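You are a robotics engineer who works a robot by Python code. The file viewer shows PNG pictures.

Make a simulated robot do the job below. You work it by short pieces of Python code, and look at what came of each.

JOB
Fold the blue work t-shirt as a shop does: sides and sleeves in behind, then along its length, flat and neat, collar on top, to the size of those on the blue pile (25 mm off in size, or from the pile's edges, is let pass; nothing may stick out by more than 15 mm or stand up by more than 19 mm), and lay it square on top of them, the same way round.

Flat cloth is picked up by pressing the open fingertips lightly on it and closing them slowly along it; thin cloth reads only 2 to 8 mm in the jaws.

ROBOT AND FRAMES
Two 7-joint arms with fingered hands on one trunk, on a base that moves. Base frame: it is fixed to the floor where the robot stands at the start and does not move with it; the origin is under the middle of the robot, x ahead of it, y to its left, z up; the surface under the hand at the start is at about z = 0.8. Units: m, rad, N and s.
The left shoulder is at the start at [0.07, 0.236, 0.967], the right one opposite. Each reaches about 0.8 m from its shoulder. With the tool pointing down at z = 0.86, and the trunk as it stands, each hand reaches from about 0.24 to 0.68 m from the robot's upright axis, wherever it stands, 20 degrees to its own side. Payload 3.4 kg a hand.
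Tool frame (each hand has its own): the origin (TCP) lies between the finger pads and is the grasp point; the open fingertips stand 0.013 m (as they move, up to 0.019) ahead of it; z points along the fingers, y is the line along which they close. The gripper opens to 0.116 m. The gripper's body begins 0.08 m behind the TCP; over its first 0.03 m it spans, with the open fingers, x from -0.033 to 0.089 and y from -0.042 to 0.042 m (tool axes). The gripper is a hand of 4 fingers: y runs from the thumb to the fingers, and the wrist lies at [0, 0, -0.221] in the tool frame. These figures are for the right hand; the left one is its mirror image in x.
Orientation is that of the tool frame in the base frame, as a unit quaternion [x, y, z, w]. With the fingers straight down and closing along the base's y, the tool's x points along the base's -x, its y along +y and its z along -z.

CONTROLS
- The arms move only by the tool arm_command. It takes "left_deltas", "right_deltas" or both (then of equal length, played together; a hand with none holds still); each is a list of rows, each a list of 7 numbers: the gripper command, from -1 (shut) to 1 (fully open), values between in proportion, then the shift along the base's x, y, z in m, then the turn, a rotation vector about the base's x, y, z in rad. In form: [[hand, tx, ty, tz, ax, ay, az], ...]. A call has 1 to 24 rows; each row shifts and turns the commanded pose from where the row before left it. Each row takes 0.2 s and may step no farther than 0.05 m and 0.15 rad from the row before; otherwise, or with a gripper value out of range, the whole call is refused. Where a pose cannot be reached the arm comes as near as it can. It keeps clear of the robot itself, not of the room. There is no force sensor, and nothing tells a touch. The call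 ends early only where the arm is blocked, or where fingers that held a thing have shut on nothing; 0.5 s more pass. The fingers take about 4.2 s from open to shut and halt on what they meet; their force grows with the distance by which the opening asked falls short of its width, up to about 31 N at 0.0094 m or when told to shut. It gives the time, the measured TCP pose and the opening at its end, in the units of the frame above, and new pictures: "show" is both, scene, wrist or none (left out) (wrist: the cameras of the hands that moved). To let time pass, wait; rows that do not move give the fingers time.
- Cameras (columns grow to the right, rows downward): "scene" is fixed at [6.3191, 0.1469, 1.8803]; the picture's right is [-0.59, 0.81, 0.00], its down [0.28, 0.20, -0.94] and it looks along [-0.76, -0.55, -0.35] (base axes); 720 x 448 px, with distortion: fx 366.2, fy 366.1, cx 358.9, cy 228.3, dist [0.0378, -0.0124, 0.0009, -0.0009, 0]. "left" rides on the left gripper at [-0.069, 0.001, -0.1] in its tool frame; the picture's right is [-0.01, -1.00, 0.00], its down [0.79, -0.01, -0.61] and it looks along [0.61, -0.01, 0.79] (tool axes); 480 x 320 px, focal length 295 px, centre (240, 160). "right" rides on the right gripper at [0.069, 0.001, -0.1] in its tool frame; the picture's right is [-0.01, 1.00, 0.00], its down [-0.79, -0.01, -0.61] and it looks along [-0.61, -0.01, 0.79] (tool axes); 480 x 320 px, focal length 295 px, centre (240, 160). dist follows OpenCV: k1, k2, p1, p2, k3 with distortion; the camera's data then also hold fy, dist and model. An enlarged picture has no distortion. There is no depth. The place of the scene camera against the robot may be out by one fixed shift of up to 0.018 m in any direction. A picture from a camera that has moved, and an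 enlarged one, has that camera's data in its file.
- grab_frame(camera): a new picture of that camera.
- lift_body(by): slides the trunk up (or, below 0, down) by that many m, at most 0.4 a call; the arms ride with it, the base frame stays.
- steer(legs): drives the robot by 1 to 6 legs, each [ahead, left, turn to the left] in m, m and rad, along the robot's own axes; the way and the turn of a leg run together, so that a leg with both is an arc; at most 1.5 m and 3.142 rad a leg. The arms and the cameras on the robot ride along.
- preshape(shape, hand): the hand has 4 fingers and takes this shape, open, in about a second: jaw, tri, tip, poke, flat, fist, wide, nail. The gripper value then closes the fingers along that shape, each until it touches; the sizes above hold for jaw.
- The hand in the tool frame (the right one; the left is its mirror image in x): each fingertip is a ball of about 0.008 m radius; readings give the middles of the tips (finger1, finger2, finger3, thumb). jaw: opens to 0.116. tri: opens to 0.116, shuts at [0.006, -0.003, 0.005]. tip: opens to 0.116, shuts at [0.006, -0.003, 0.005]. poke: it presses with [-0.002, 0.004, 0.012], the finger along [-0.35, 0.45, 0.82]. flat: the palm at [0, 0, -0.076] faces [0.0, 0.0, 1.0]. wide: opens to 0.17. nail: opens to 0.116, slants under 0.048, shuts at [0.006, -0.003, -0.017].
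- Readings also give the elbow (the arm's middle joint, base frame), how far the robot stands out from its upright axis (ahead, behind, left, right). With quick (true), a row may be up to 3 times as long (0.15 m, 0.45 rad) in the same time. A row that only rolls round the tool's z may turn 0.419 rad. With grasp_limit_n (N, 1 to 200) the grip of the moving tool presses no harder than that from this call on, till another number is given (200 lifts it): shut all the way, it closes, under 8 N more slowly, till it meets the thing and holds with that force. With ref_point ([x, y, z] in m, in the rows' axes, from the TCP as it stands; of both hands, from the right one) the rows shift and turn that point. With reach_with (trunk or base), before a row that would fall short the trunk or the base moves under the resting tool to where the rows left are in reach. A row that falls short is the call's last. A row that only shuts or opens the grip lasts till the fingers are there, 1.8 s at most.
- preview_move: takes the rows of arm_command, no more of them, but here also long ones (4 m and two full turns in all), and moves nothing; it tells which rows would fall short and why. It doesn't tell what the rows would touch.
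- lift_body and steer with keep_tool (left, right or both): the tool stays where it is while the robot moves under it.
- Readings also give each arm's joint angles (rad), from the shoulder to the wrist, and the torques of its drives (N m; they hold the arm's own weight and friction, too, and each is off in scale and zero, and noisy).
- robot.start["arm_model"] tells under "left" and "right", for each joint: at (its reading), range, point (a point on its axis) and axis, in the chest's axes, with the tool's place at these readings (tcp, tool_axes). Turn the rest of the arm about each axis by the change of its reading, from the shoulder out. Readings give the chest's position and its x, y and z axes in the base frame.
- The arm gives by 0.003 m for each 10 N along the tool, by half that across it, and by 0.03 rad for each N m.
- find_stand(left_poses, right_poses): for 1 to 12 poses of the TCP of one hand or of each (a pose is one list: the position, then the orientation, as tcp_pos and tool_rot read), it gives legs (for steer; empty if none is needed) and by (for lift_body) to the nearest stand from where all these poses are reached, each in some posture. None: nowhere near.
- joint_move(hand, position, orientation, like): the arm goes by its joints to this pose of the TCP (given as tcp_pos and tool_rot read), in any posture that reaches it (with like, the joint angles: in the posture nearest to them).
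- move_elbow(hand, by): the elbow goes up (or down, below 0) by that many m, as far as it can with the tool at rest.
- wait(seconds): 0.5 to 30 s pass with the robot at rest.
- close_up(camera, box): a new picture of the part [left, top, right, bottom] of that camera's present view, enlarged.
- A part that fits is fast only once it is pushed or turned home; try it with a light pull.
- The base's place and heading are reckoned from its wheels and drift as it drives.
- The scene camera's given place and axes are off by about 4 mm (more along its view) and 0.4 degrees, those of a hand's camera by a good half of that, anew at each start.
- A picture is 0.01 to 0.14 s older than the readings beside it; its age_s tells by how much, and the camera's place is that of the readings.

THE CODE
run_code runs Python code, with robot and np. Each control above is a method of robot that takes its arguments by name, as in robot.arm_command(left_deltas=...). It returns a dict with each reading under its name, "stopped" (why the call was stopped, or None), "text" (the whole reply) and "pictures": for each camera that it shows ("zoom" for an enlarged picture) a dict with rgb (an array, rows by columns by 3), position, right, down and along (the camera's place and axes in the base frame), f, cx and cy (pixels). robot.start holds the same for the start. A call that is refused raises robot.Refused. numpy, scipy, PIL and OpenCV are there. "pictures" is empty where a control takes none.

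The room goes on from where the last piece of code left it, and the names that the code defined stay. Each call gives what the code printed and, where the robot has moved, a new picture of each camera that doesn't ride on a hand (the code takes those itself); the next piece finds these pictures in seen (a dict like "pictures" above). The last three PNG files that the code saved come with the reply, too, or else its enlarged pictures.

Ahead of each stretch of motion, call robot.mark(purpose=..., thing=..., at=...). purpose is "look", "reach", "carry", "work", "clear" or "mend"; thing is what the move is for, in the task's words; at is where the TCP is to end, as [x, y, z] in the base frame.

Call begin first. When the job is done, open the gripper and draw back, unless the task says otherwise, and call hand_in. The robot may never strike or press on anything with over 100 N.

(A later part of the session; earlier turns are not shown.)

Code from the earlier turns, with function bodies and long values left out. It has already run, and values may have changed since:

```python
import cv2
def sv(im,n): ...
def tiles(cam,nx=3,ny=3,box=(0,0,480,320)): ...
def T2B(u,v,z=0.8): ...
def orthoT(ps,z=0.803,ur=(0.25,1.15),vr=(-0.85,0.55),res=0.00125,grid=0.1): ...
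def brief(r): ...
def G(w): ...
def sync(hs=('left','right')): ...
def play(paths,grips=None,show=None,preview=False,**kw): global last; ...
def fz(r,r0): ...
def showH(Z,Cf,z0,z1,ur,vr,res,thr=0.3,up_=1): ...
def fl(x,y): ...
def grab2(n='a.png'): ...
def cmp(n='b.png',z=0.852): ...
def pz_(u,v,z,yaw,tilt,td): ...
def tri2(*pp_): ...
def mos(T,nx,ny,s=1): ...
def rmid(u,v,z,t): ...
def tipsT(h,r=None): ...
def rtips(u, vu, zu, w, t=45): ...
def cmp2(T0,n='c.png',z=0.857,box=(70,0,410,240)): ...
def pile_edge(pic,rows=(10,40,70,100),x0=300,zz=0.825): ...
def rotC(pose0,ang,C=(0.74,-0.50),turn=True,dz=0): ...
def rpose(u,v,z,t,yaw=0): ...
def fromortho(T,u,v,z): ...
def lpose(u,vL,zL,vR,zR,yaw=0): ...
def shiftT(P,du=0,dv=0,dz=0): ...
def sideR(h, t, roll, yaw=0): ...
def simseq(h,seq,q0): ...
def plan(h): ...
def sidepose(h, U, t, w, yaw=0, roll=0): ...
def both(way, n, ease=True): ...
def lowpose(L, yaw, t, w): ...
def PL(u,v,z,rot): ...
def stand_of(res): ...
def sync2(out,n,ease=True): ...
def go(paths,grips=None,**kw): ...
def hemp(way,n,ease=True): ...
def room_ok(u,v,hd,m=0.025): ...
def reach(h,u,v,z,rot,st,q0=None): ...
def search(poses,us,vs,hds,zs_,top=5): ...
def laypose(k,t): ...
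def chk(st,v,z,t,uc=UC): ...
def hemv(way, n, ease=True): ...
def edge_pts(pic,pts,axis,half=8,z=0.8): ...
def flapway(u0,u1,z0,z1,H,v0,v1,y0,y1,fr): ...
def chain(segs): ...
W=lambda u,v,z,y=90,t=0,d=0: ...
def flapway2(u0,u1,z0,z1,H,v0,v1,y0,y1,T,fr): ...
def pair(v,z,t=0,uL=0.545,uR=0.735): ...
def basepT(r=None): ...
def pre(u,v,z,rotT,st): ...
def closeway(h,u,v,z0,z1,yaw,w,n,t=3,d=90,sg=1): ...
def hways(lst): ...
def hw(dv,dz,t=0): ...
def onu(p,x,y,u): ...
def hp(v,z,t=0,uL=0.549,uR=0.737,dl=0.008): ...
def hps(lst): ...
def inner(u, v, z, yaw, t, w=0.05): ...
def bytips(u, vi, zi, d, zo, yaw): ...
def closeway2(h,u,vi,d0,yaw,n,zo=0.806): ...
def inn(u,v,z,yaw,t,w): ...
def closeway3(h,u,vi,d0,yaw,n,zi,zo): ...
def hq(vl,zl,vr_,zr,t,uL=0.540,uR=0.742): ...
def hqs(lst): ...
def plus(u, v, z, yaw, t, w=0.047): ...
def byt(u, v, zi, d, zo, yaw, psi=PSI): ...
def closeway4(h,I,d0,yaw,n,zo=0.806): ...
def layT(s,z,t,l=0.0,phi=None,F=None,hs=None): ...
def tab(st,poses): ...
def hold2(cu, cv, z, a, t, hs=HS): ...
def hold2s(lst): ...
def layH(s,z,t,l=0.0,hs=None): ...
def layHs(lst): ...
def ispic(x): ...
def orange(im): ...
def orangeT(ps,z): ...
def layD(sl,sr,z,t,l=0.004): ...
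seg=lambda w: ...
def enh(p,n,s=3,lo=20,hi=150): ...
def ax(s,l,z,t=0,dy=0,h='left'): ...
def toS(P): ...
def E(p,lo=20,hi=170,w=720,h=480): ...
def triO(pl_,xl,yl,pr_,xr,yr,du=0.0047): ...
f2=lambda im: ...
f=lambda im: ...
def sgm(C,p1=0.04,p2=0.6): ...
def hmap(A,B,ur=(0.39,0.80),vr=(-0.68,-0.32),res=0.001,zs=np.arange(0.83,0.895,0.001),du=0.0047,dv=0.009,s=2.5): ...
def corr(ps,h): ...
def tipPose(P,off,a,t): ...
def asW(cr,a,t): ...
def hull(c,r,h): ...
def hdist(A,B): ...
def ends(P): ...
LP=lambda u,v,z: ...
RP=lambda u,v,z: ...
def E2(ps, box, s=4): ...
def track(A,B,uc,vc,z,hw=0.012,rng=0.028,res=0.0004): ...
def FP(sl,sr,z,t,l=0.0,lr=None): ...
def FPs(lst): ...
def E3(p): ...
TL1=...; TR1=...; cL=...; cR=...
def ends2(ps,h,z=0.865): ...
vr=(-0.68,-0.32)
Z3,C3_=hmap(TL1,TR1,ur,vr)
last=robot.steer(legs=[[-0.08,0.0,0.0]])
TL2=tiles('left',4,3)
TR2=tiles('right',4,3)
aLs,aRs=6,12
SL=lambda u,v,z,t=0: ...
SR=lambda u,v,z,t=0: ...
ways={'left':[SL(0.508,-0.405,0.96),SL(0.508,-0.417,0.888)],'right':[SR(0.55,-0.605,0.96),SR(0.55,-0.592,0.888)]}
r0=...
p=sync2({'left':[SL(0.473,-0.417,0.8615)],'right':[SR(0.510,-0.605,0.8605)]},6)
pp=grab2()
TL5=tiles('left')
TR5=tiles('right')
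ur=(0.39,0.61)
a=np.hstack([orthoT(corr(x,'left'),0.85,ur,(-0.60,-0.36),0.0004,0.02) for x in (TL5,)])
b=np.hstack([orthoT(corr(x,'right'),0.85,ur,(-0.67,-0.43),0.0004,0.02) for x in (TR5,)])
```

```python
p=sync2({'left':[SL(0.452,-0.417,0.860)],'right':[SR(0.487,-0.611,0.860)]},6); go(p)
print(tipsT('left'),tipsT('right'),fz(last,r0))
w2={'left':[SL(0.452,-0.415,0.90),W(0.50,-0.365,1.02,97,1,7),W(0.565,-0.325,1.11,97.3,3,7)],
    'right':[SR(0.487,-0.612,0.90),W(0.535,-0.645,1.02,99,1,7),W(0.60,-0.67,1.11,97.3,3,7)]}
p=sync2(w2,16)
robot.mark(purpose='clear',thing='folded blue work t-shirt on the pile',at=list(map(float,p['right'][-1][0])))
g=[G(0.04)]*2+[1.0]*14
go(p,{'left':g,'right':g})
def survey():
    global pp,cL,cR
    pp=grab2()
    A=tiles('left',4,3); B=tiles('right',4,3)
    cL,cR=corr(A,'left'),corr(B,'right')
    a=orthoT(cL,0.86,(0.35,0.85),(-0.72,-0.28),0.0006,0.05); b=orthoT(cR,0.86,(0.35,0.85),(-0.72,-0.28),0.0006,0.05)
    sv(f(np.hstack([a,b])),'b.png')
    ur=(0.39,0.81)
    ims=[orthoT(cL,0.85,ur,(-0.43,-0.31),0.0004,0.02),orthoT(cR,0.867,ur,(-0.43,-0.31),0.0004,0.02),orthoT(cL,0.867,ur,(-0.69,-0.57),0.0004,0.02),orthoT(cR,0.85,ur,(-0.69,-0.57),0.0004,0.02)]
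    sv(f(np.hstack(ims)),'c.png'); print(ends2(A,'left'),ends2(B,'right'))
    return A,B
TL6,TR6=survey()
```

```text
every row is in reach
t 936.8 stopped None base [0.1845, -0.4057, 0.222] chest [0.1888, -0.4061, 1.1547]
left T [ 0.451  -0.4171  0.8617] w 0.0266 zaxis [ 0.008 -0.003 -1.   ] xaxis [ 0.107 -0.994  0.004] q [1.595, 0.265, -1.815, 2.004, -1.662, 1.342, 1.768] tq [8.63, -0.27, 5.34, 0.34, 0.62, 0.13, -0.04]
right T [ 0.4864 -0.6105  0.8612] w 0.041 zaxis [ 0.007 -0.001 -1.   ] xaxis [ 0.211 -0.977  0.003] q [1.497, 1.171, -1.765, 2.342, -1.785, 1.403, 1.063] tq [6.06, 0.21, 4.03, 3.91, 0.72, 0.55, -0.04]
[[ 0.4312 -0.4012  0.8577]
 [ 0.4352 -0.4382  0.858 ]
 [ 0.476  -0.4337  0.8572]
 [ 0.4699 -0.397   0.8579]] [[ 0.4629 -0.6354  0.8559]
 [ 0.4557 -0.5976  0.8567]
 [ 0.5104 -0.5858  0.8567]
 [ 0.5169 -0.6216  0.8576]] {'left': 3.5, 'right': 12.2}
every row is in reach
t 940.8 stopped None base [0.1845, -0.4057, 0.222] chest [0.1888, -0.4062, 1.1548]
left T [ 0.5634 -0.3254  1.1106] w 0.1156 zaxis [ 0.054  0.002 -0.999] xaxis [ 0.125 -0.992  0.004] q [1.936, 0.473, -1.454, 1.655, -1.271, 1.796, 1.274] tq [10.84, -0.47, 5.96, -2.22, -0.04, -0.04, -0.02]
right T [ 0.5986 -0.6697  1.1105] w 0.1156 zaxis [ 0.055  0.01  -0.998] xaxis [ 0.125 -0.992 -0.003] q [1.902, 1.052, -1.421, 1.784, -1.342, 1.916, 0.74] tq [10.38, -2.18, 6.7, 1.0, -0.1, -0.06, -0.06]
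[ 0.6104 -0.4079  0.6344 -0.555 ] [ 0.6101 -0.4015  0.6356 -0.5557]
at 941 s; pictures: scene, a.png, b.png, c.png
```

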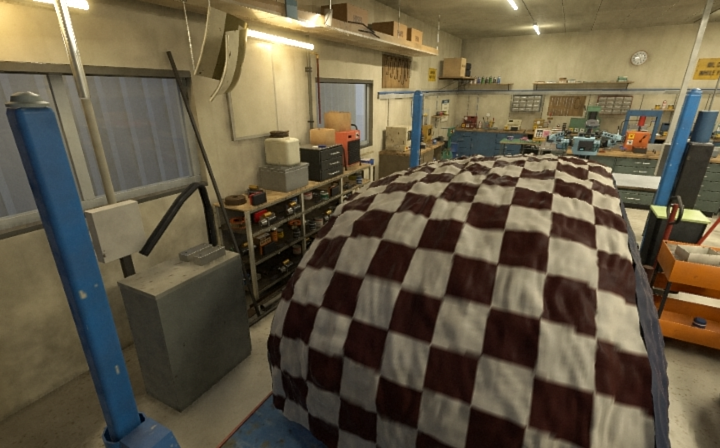

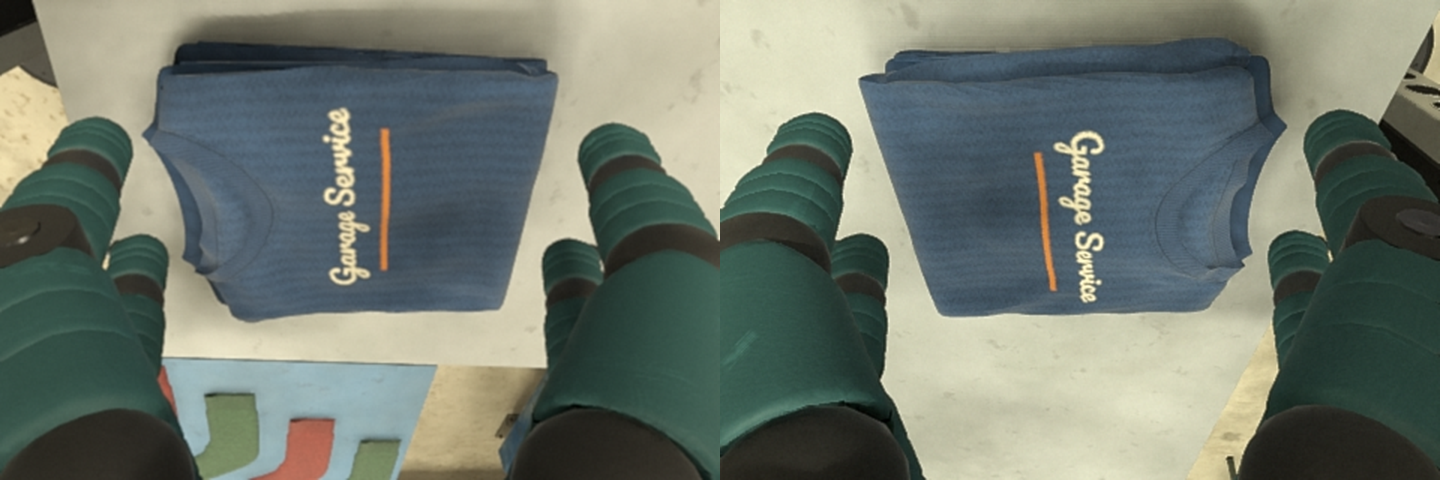

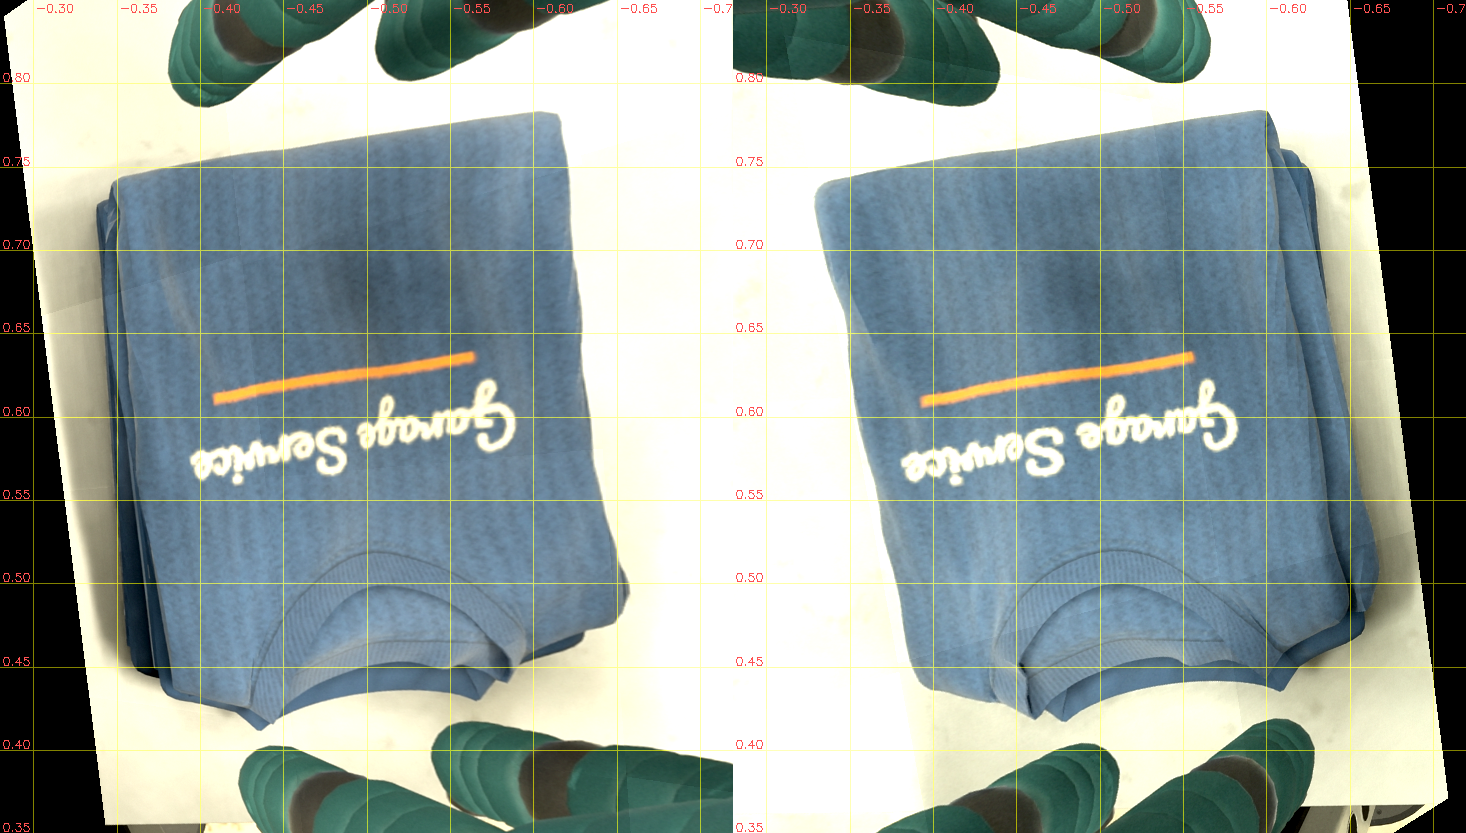

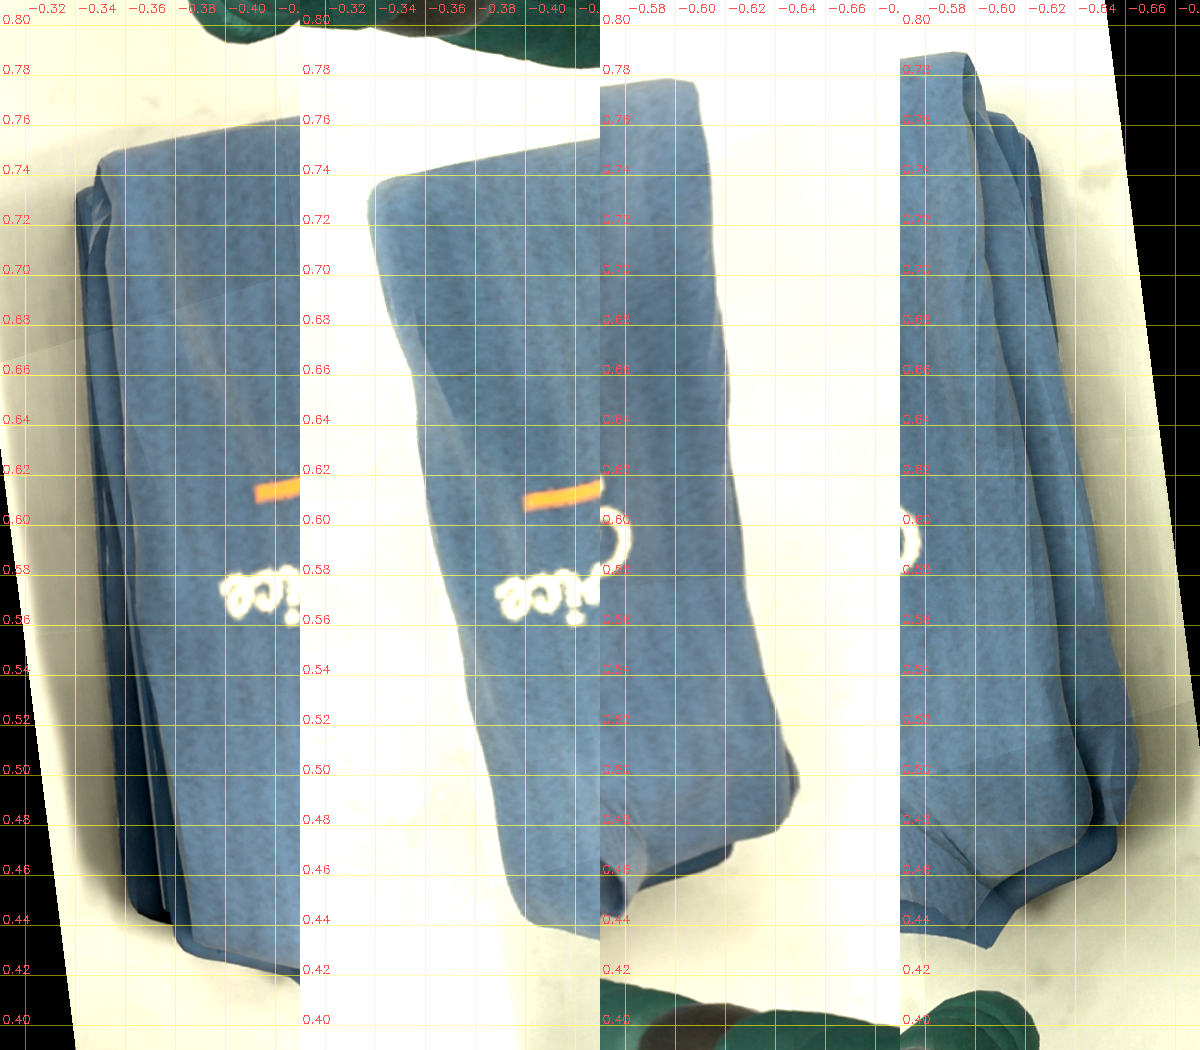

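```python
ur=(0.39,0.82); vr=(-0.68,-0.32)
Z4,C4_=hmap(TL6,TR6,ur,vr)
sv(showH(Z4,C4_,0.845,0.89,ur,vr,0.001,0.25,2),'a.png')
a=orthoT(cL,0.85,(0.39,0.56),(-0.68,-0.34),0.00027,0.02); b=orthoT(cR,0.85,(0.39,0.56),(-0.68,-0.34),0.00027,0.02)
sv(f(np.vstack([a,b])),'b.png')
zr_=[robot.close_up(camera='right',box=b)['pictures']['zoom'] for b in ([240,15,390,115],[85,15,235,115])]
zl_=[robot.close_up(camera='left',box=b)['pictures']['zoom'] for b in ([85,15,235,115],[240,15,390,115])]
sv(np.vstack([np.hstack([E(zr_[1]),E(zr_[0])]),np.hstack([E(zl_[0]),E(zl_[1])])]),'c.png')
```

```text
at 941 s; pictures: a.png, b.png, c.png
```

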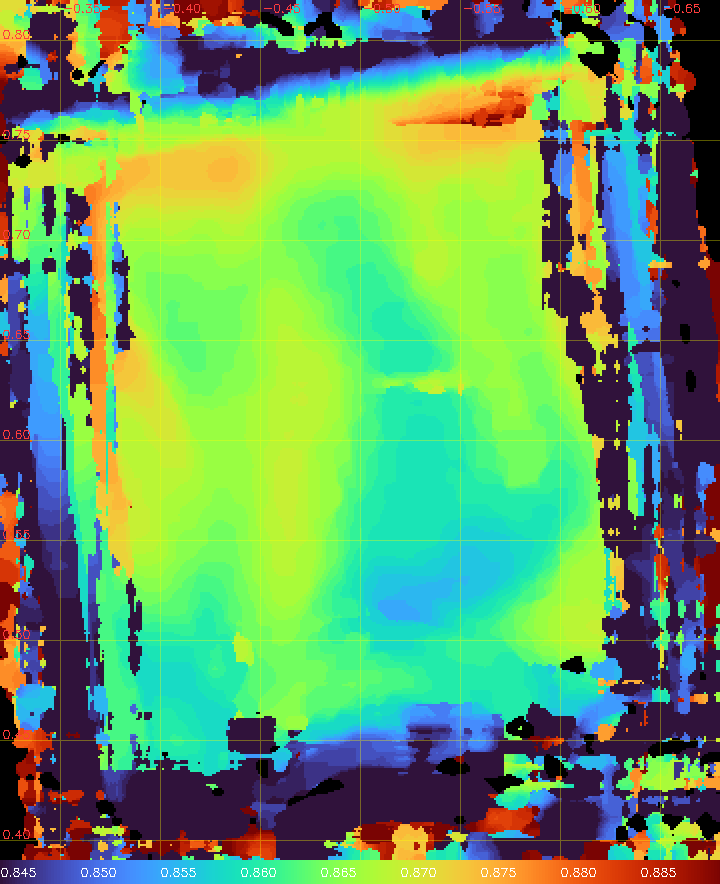

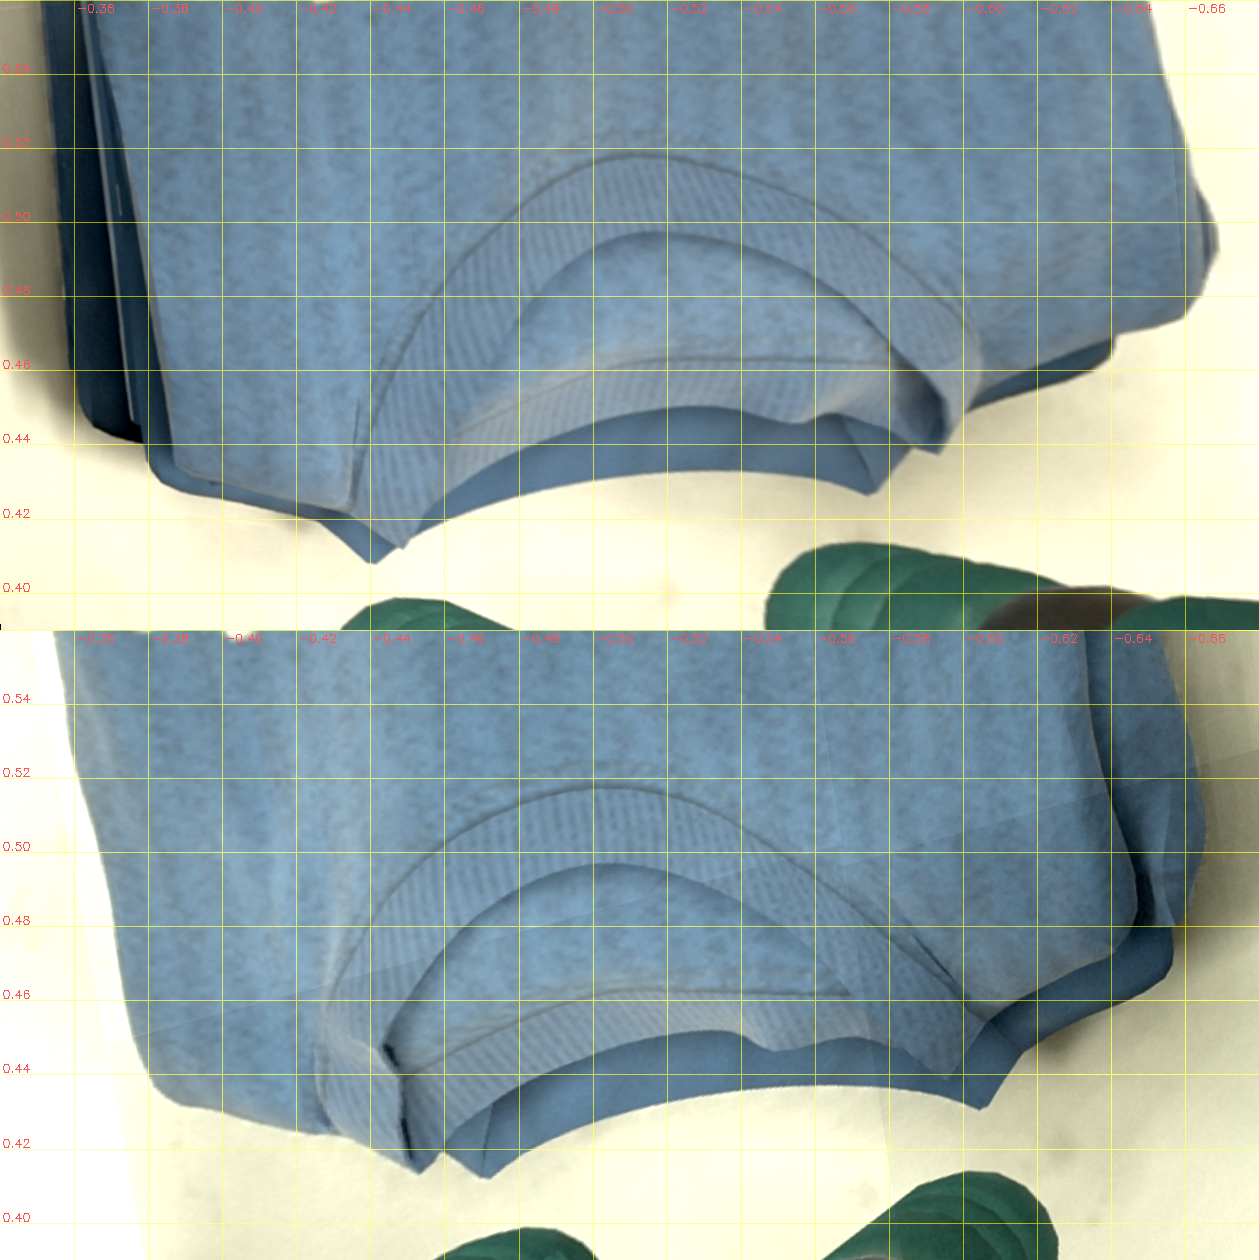

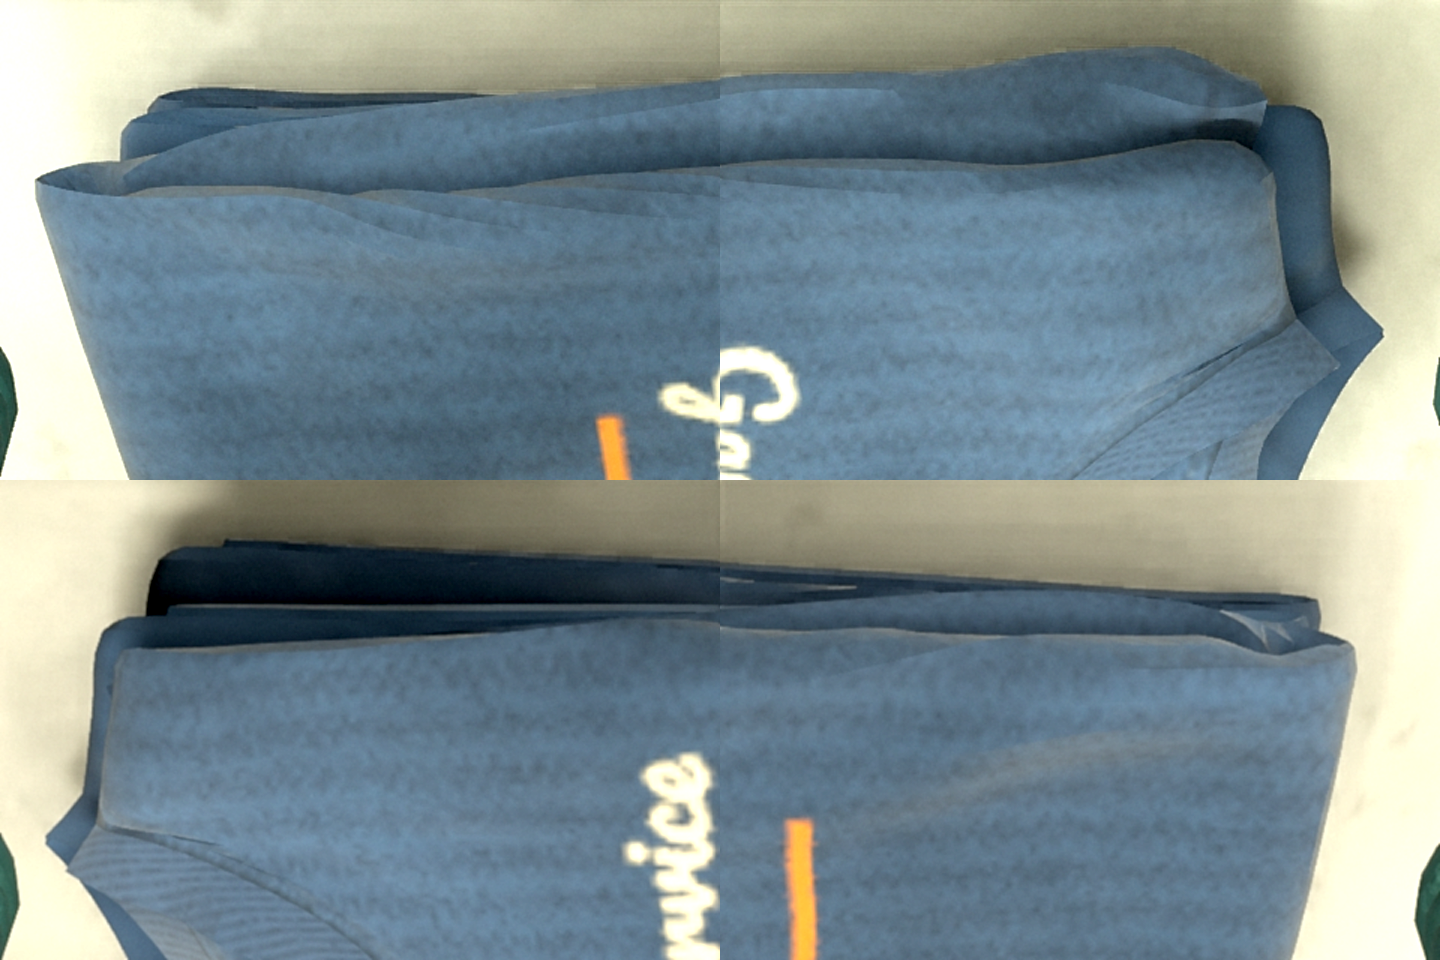

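```python
NR=lambda u,v,z,a=8:W(u,v,z,90+a,0,a)
robot.mark(purpose='reach',thing='back of the collar of the folded blue t-shirt',at=list(map(float,T2B(0.477,-0.527,0.859))))
p=sync2({'right':[NR(0.50,-0.56,0.98),NR(0.477,-0.527,0.92),NR(0.477,-0.527,0.885)]},20)
if go(p,{'right':G(0.004)}):
    r0=last
    p=sync2({'right':[NR(0.477,-0.527,0.8585)]},3); play(p)
    print(tipsT('right'),fz(last,r0))
    robot.mark(purpose='work',thing='back of the collar of the folded blue t-shirt (smooth toward the pile collar)',at=list(map(float,T2B(0.455,-0.531,0.856))))
    p=sync2({'right':[NR(0.455,-0.531,0.856)]},6); go(p)
    print(tipsT('right'),fz(last,r0))
    pp=grab2()
    A=tiles('left',3,3,(60,0,330,260)); B=tiles('right')
    a=orthoT(corr(A,'left'),0.85,(0.39,0.56),(-0.68,-0.34),0.00027,0.02); b=orthoT(corr(B,'right'),0.85,(0.39,0.56),(-0.68,-0.34),0.00027,0.02)
    sv(f(np.vstack([a,b])),'b.png')
```

```text
every row is in reach
t 945.4 stopped None base [0.1845, -0.4057, 0.222] chest [0.1887, -0.4056, 1.1504]
left T [ 0.5636 -0.3248  1.1104] w 0.1156 zaxis [ 0.055  0.004 -0.998] xaxis [ 0.125 -0.992  0.003] q [1.957, 0.469, -1.466, 1.644, -1.253, 1.792, 1.267] tq [10.94, 0.32, 6.03, -2.34, 0.01, -0.03, -0.03]
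right T [ 0.4753 -0.5263  0.8857] w 0.0032 zaxis [ 0.003 -0.003 -1.   ] xaxis [ 0.137 -0.991  0.003] q [1.59, 0.841, -1.745, 2.297, -1.674, 1.447, 1.405] tq [9.69, -0.47, 6.01, 2.88, -0.09, 0.0, -0.15]
t 946.6 stopped None base [0.1845, -0.4057, 0.222] chest [0.1885, -0.4057, 1.1505]
left T [ 0.5634 -0.3249  1.1104] w 0.1156 zaxis [ 0.055  0.004 -0.998] xaxis [ 0.125 -0.992  0.003] q [1.957, 0.469, -1.468, 1.644, -1.255, 1.792, 1.267] tq [10.69, 0.39, 6.18, -2.34, 0.03, -0.03, -0.02]
right T [ 0.4755 -0.5262  0.8597] w 0.0047 zaxis [ 0.004 -0.004 -1.   ] xaxis [ 0.137 -0.991  0.005] q [1.538, 0.831, -1.787, 2.274, -1.751, 1.407, 1.408] tq [9.16, -1.19, 5.41, 2.88, -0.05, -0.02, -0.07]
[[ 0.4691 -0.5459  0.8559]
 [ 0.4637 -0.5085  0.8555]
 [ 0.483  -0.5058  0.8537]
 [ 0.4884 -0.5436  0.8547]] {'left': 0.2, 'right': 2.0}
every row is in reach
t 948.3 stopped None base [0.1845, -0.4057, 0.222] chest [0.1886, -0.4057, 1.1504]
left T [ 0.5636 -0.3248  1.1104] w 0.1156 zaxis [ 0.055  0.004 -0.998] xaxis [ 0.125 -0.992  0.003] q [1.957, 0.469, -1.466, 1.644, -1.253, 1.792, 1.267] tq [10.75, 0.04, 6.05, -2.55, 0.04, 0.06, -0.01]
right T [ 0.4537 -0.5306  0.8566] w 0.0047 zaxis [ 0.003 -0.003 -1.   ] xaxis [ 0.137 -0.991  0.003] q [1.524, 0.859, -1.801, 2.354, -1.789, 1.41, 1.464] tq [8.81, -0.99, 5.61, 3.11, 0.1, 0.14, -0.06]
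[[ 0.4459 -0.5508  0.8519]
 [ 0.4418 -0.5129  0.8524]
 [ 0.4614 -0.5103  0.8526]
 [ 0.4666 -0.548   0.8516]] {'left': 0.2, 'right': 2.3}
at 949 s; pictures: scene, a.png, b.png
```

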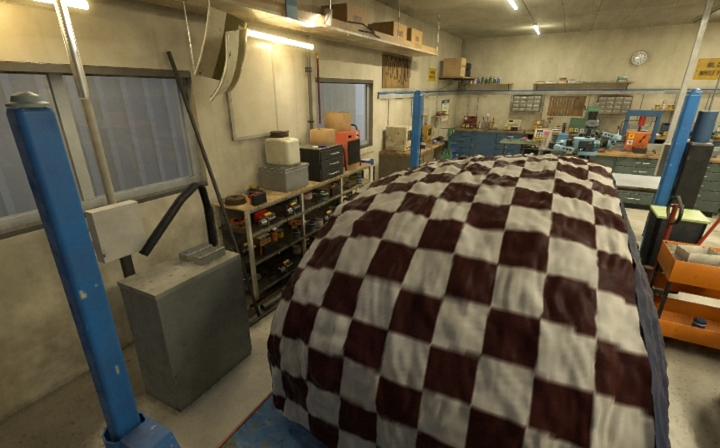

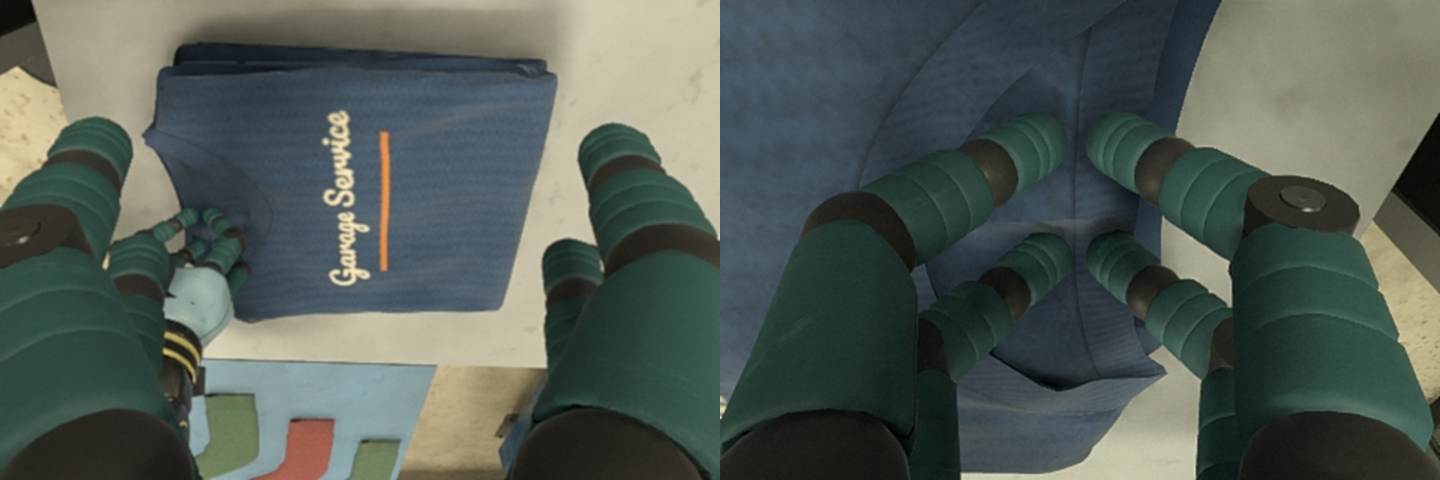

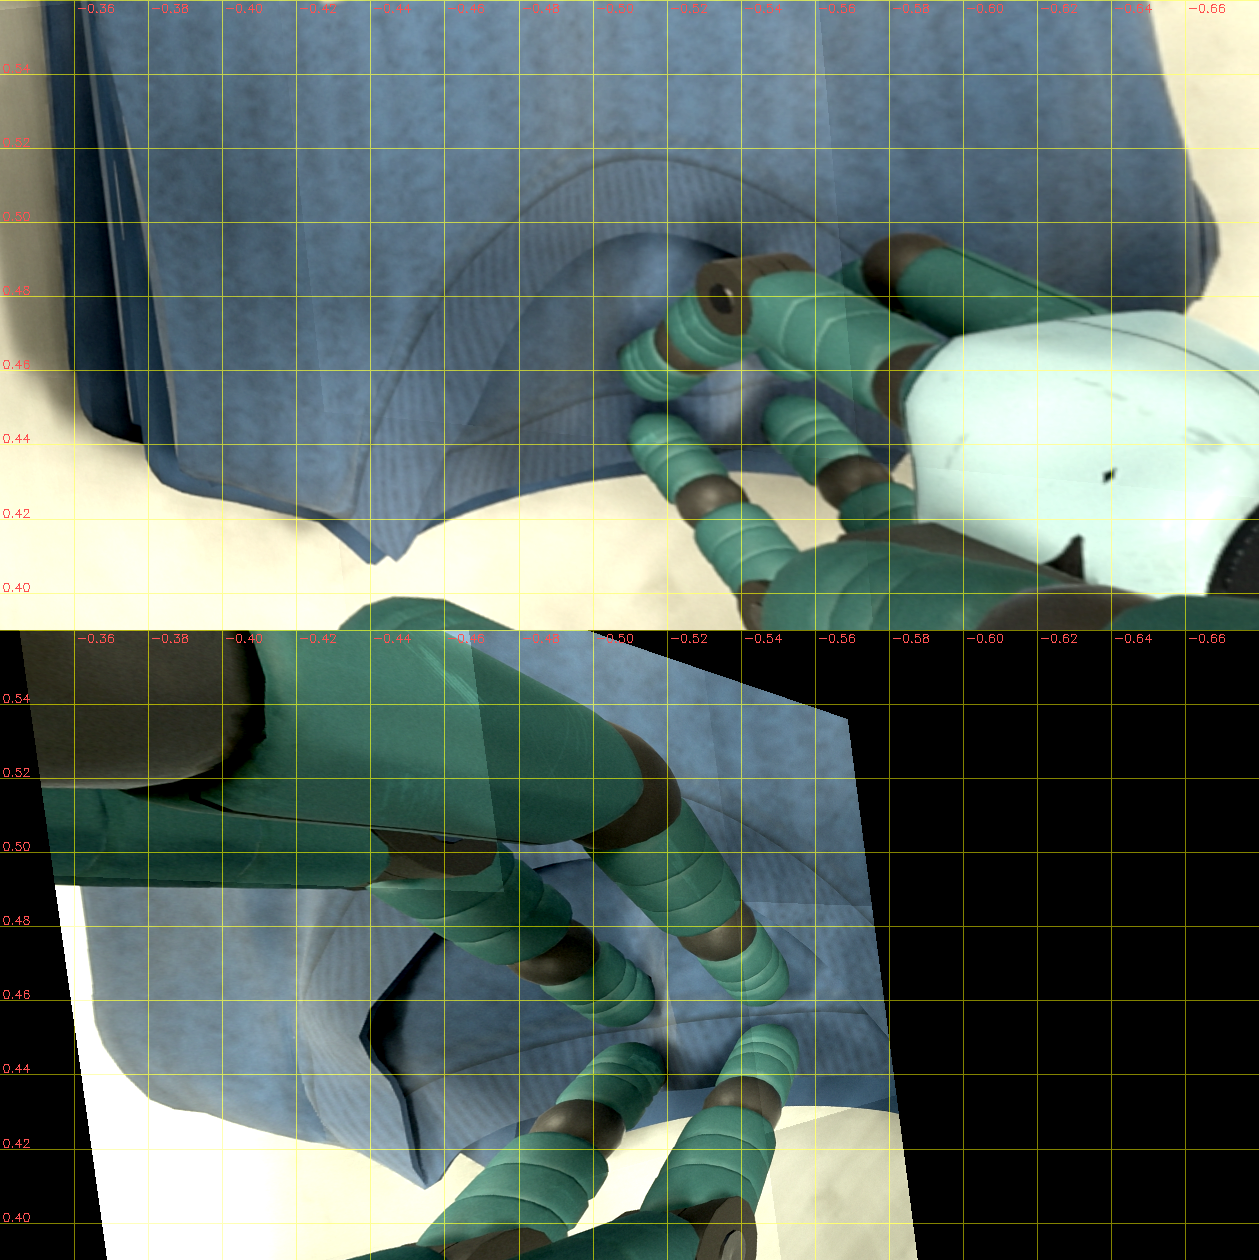

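```python
p=chain([({'right':[NR(0.447,-0.532,0.8555)]},3,False),({'right':[NR(0.45,-0.535,0.885),NR(0.495,-0.575,0.90),NR(0.525,-0.597,0.885)]},11,True)])
g=[G(0.004)]*5+[G(0.045)]*9
robot.mark(purpose='reach',thing='right shoulder of the folded blue t-shirt',at=list(map(float,T2B(0.525,-0.597,0.861))))
if go(p,{'right':g}):
    r0=last
    p=sync2({'right':[NR(0.525,-0.597,0.861)]},3); play(p)
    print(tipsT('right'),fz(last,r0))
    A0_=tiles('left',3,3,(60,0,400,260)); B0_=tiles('right')
    robot.mark(purpose='work',thing='right shoulder of the folded blue t-shirt (smooth outward)',at=list(map(float,T2B(0.510,-0.615,0.86))))
    p=sync2({'right':[NR(0.510,-0.615,0.860)]},6); go(p)
    print(tipsT('right'),fz(last,r0))
    pp=grab2()
    A=tiles('left',3,3,(60,0,400,260)); B=tiles('right')
    ims=[orthoT(corr(x,'left'),0.85,(0.39,0.68),(-0.53,-0.33),0.0004,0.02) for x in (A0_,A)]+[orthoT(corr(x,'right'),0.85,(0.39,0.68),(-0.68,-0.54),0.0004,0.02) for x in (B0_,B)]
    sv(f(np.hstack(ims)),'b.png')
```

```text
every row is in reach
t 952.3 stopped None base [0.1845, -0.4057, 0.222] chest [0.1888, -0.406, 1.1545]
left T [ 0.5635 -0.3252  1.1104] w 0.1156 zaxis [ 0.055  0.004 -0.998] xaxis [ 0.125 -0.992  0.003] q [1.95, 0.473, -1.471, 1.653, -1.258, 1.785, 1.271] tq [11.08, 0.36, 6.28, -1.96, 0.02, -0.01, -0.04]
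right T [ 0.5237 -0.5969  0.8852] w 0.0446 zaxis [ 0. -0. -1.] xaxis [ 0.138 -0.99   0.   ] q [1.58, 1.066, -1.742, 2.203, -1.669, 1.436, 1.087] tq [9.36, -0.93, 6.55, 2.21, -0.11, 0.0, -0.13]
t 953.5 stopped None base [0.1845, -0.4057, 0.222] chest [0.1885, -0.4059, 1.1546]
left T [ 0.5633 -0.3251  1.1104] w 0.1156 zaxis [ 0.055  0.004 -0.998] xaxis [ 0.125 -0.992  0.003] q [1.95, 0.473, -1.471, 1.653, -1.26, 1.785, 1.271] tq [10.58, -0.01, 5.98, -2.32, 0.01, -0.06, -0.03]
right T [ 0.5235 -0.5962  0.8619] w 0.0446 zaxis [ 0.001 -0.001 -1.   ] xaxis [ 0.138 -0.99   0.002] q [1.531, 1.052, -1.77, 2.183, -1.728, 1.393, 1.094] tq [8.32, -0.27, 5.5, 3.1, 0.11, -0.02, -0.07]
[[ 0.4969 -0.6194  0.8566]
 [ 0.4912 -0.5815  0.8565]
 [ 0.5501 -0.5733  0.8581]
 [ 0.5554 -0.6109  0.8571]] {'left': 1.1, 'right': 3.3}
every row is in reach
t 955.5 stopped None base [0.1845, -0.4057, 0.222] chest [0.1887, -0.4057, 1.1545]
left T [ 0.5636 -0.3248  1.1103] w 0.1156 zaxis [ 0.054  0.002 -0.999] xaxis [ 0.125 -0.992  0.004] q [1.95, 0.473, -1.471, 1.653, -1.258, 1.785, 1.271] tq [11.1, -0.03, 6.25, -2.51, 0.01, 0.0, -0.01]
right T [ 0.5088 -0.6134  0.8611] w 0.0454 zaxis [ 0.006 -0.    -1.   ] xaxis [ 0.138 -0.99   0.001] q [1.525, 1.143, -1.777, 2.257, -1.751, 1.389, 1.077] tq [7.14, 0.4, 4.55, 3.42, 0.47, 0.9, -0.05]
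[[ 0.4822 -0.6364  0.8569]
 [ 0.4758 -0.5994  0.8559]
 [ 0.5366 -0.59    0.856 ]
 [ 0.5426 -0.6282  0.8562]] {'left': -0.1, 'right': 7.0}
at 956 s; pictures: scene, a.png, b.png
```

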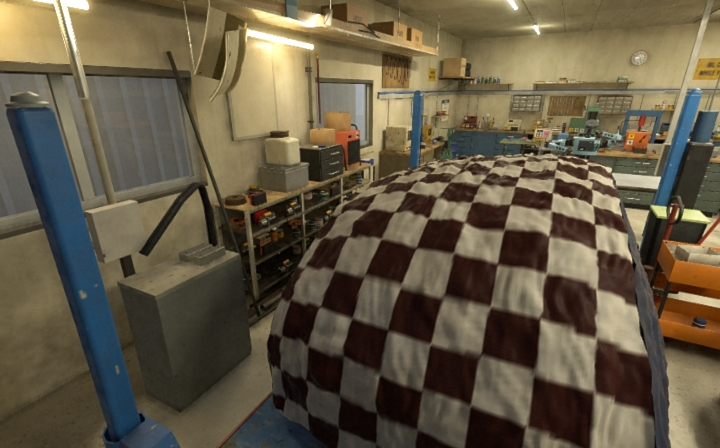

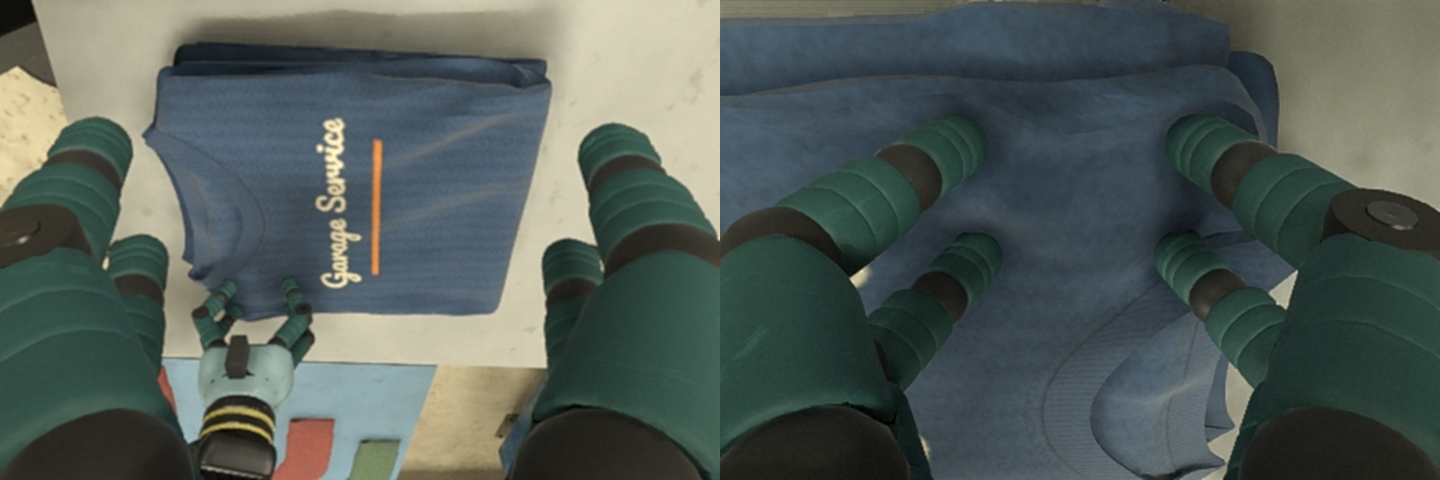

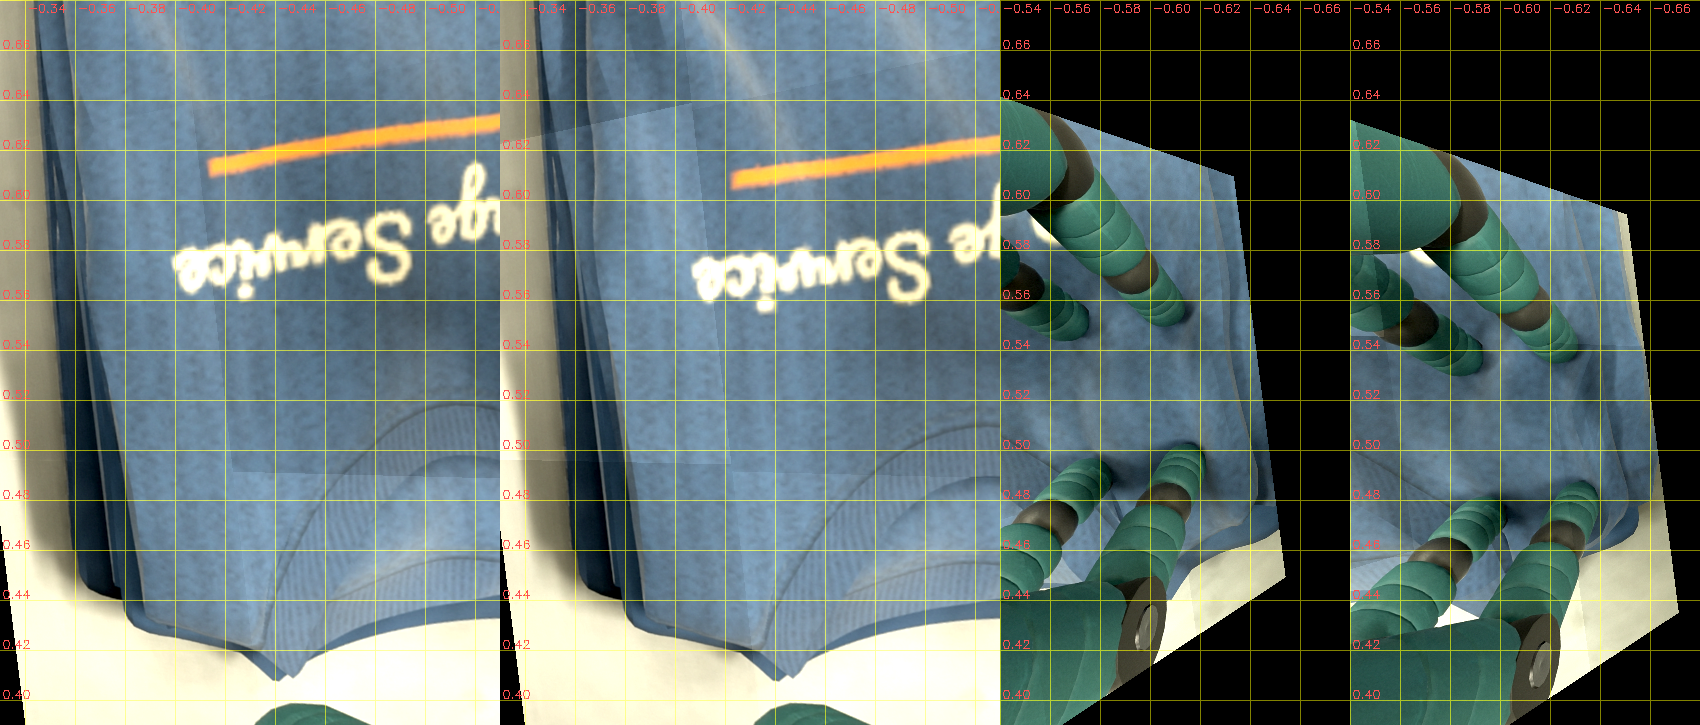

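```python
p=sync2({'right':[NR(0.512,-0.627,0.8595,6)]},4); go(p)
print(tipsT('right'),fz(last,r0))
p=sync2({'right':[NR(0.512,-0.628,0.90,6),W(0.55,-0.65,1.02,97,1,7),W(0.60,-0.67,1.11,97.3,3,7)]},15)
robot.mark(purpose='clear',thing='folded blue work t-shirt on the pile',at=list(map(float,p['right'][-1][0])))
go(p,{'right':[G(0.045)]*2+[1.0]*13})
TL7,TR7=survey()
```

```text
every row is in reach
t 959.3 stopped None base [0.1845, -0.4057, 0.222] chest [0.1883, -0.4055, 1.1545]
left T [ 0.5634 -0.3247  1.1104] w 0.1156 zaxis [ 0.055  0.004 -0.998] xaxis [ 0.125 -0.992  0.003] q [1.95, 0.473, -1.471, 1.651, -1.26, 1.785, 1.269] tq [11.2, 0.2, 6.17, -1.99, 0.01, 0.02, -0.04]
right T [ 0.5097 -0.6252  0.8605] w 0.0454 zaxis [-0.001  0.001 -1.   ] xaxis [ 0.108 -0.994 -0.002] q [1.522, 1.183, -1.775, 2.251, -1.745, 1.388, 1.061] tq [8.03, 0.88, 5.1, 1.82, 0.04, 0.97, -0.08]
[[ 0.4804 -0.6475  0.8556]
 [ 0.4771 -0.6103  0.8556]
 [ 0.5373 -0.6035  0.8563]
 [ 0.543  -0.641   0.8553]] {'left': -0.0, 'right': 4.9}
every row is in reach
t 963.0 stopped None base [0.1845, -0.4057, 0.222] chest [0.1889, -0.406, 1.1542]
left T [ 0.5636 -0.3252  1.1104] w 0.1156 zaxis [ 0.055  0.004 -0.998] xaxis [ 0.125 -0.992  0.003] q [1.95, 0.473, -1.471, 1.653, -1.258, 1.785, 1.271] tq [10.86, 0.44, 6.05, -2.45, 0.02, 0.02, -0.03]
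right T [ 0.5987 -0.6697  1.1104] w 0.1156 zaxis [ 0.052  0.004 -0.999] xaxis [ 0.128 -0.992  0.003] q [1.955, 1.052, -1.484, 1.782, -1.323, 1.897, 0.731] tq [11.19, -2.94, 6.87, 0.78, 0.02, -0.05, -0.13]
[ 0.6045 -0.4224  0.6287 -0.5664] [ 0.6053 -0.4151  0.6301 -0.5646]
at 963 s; pictures: scene, a.png, b.png, c.png
```

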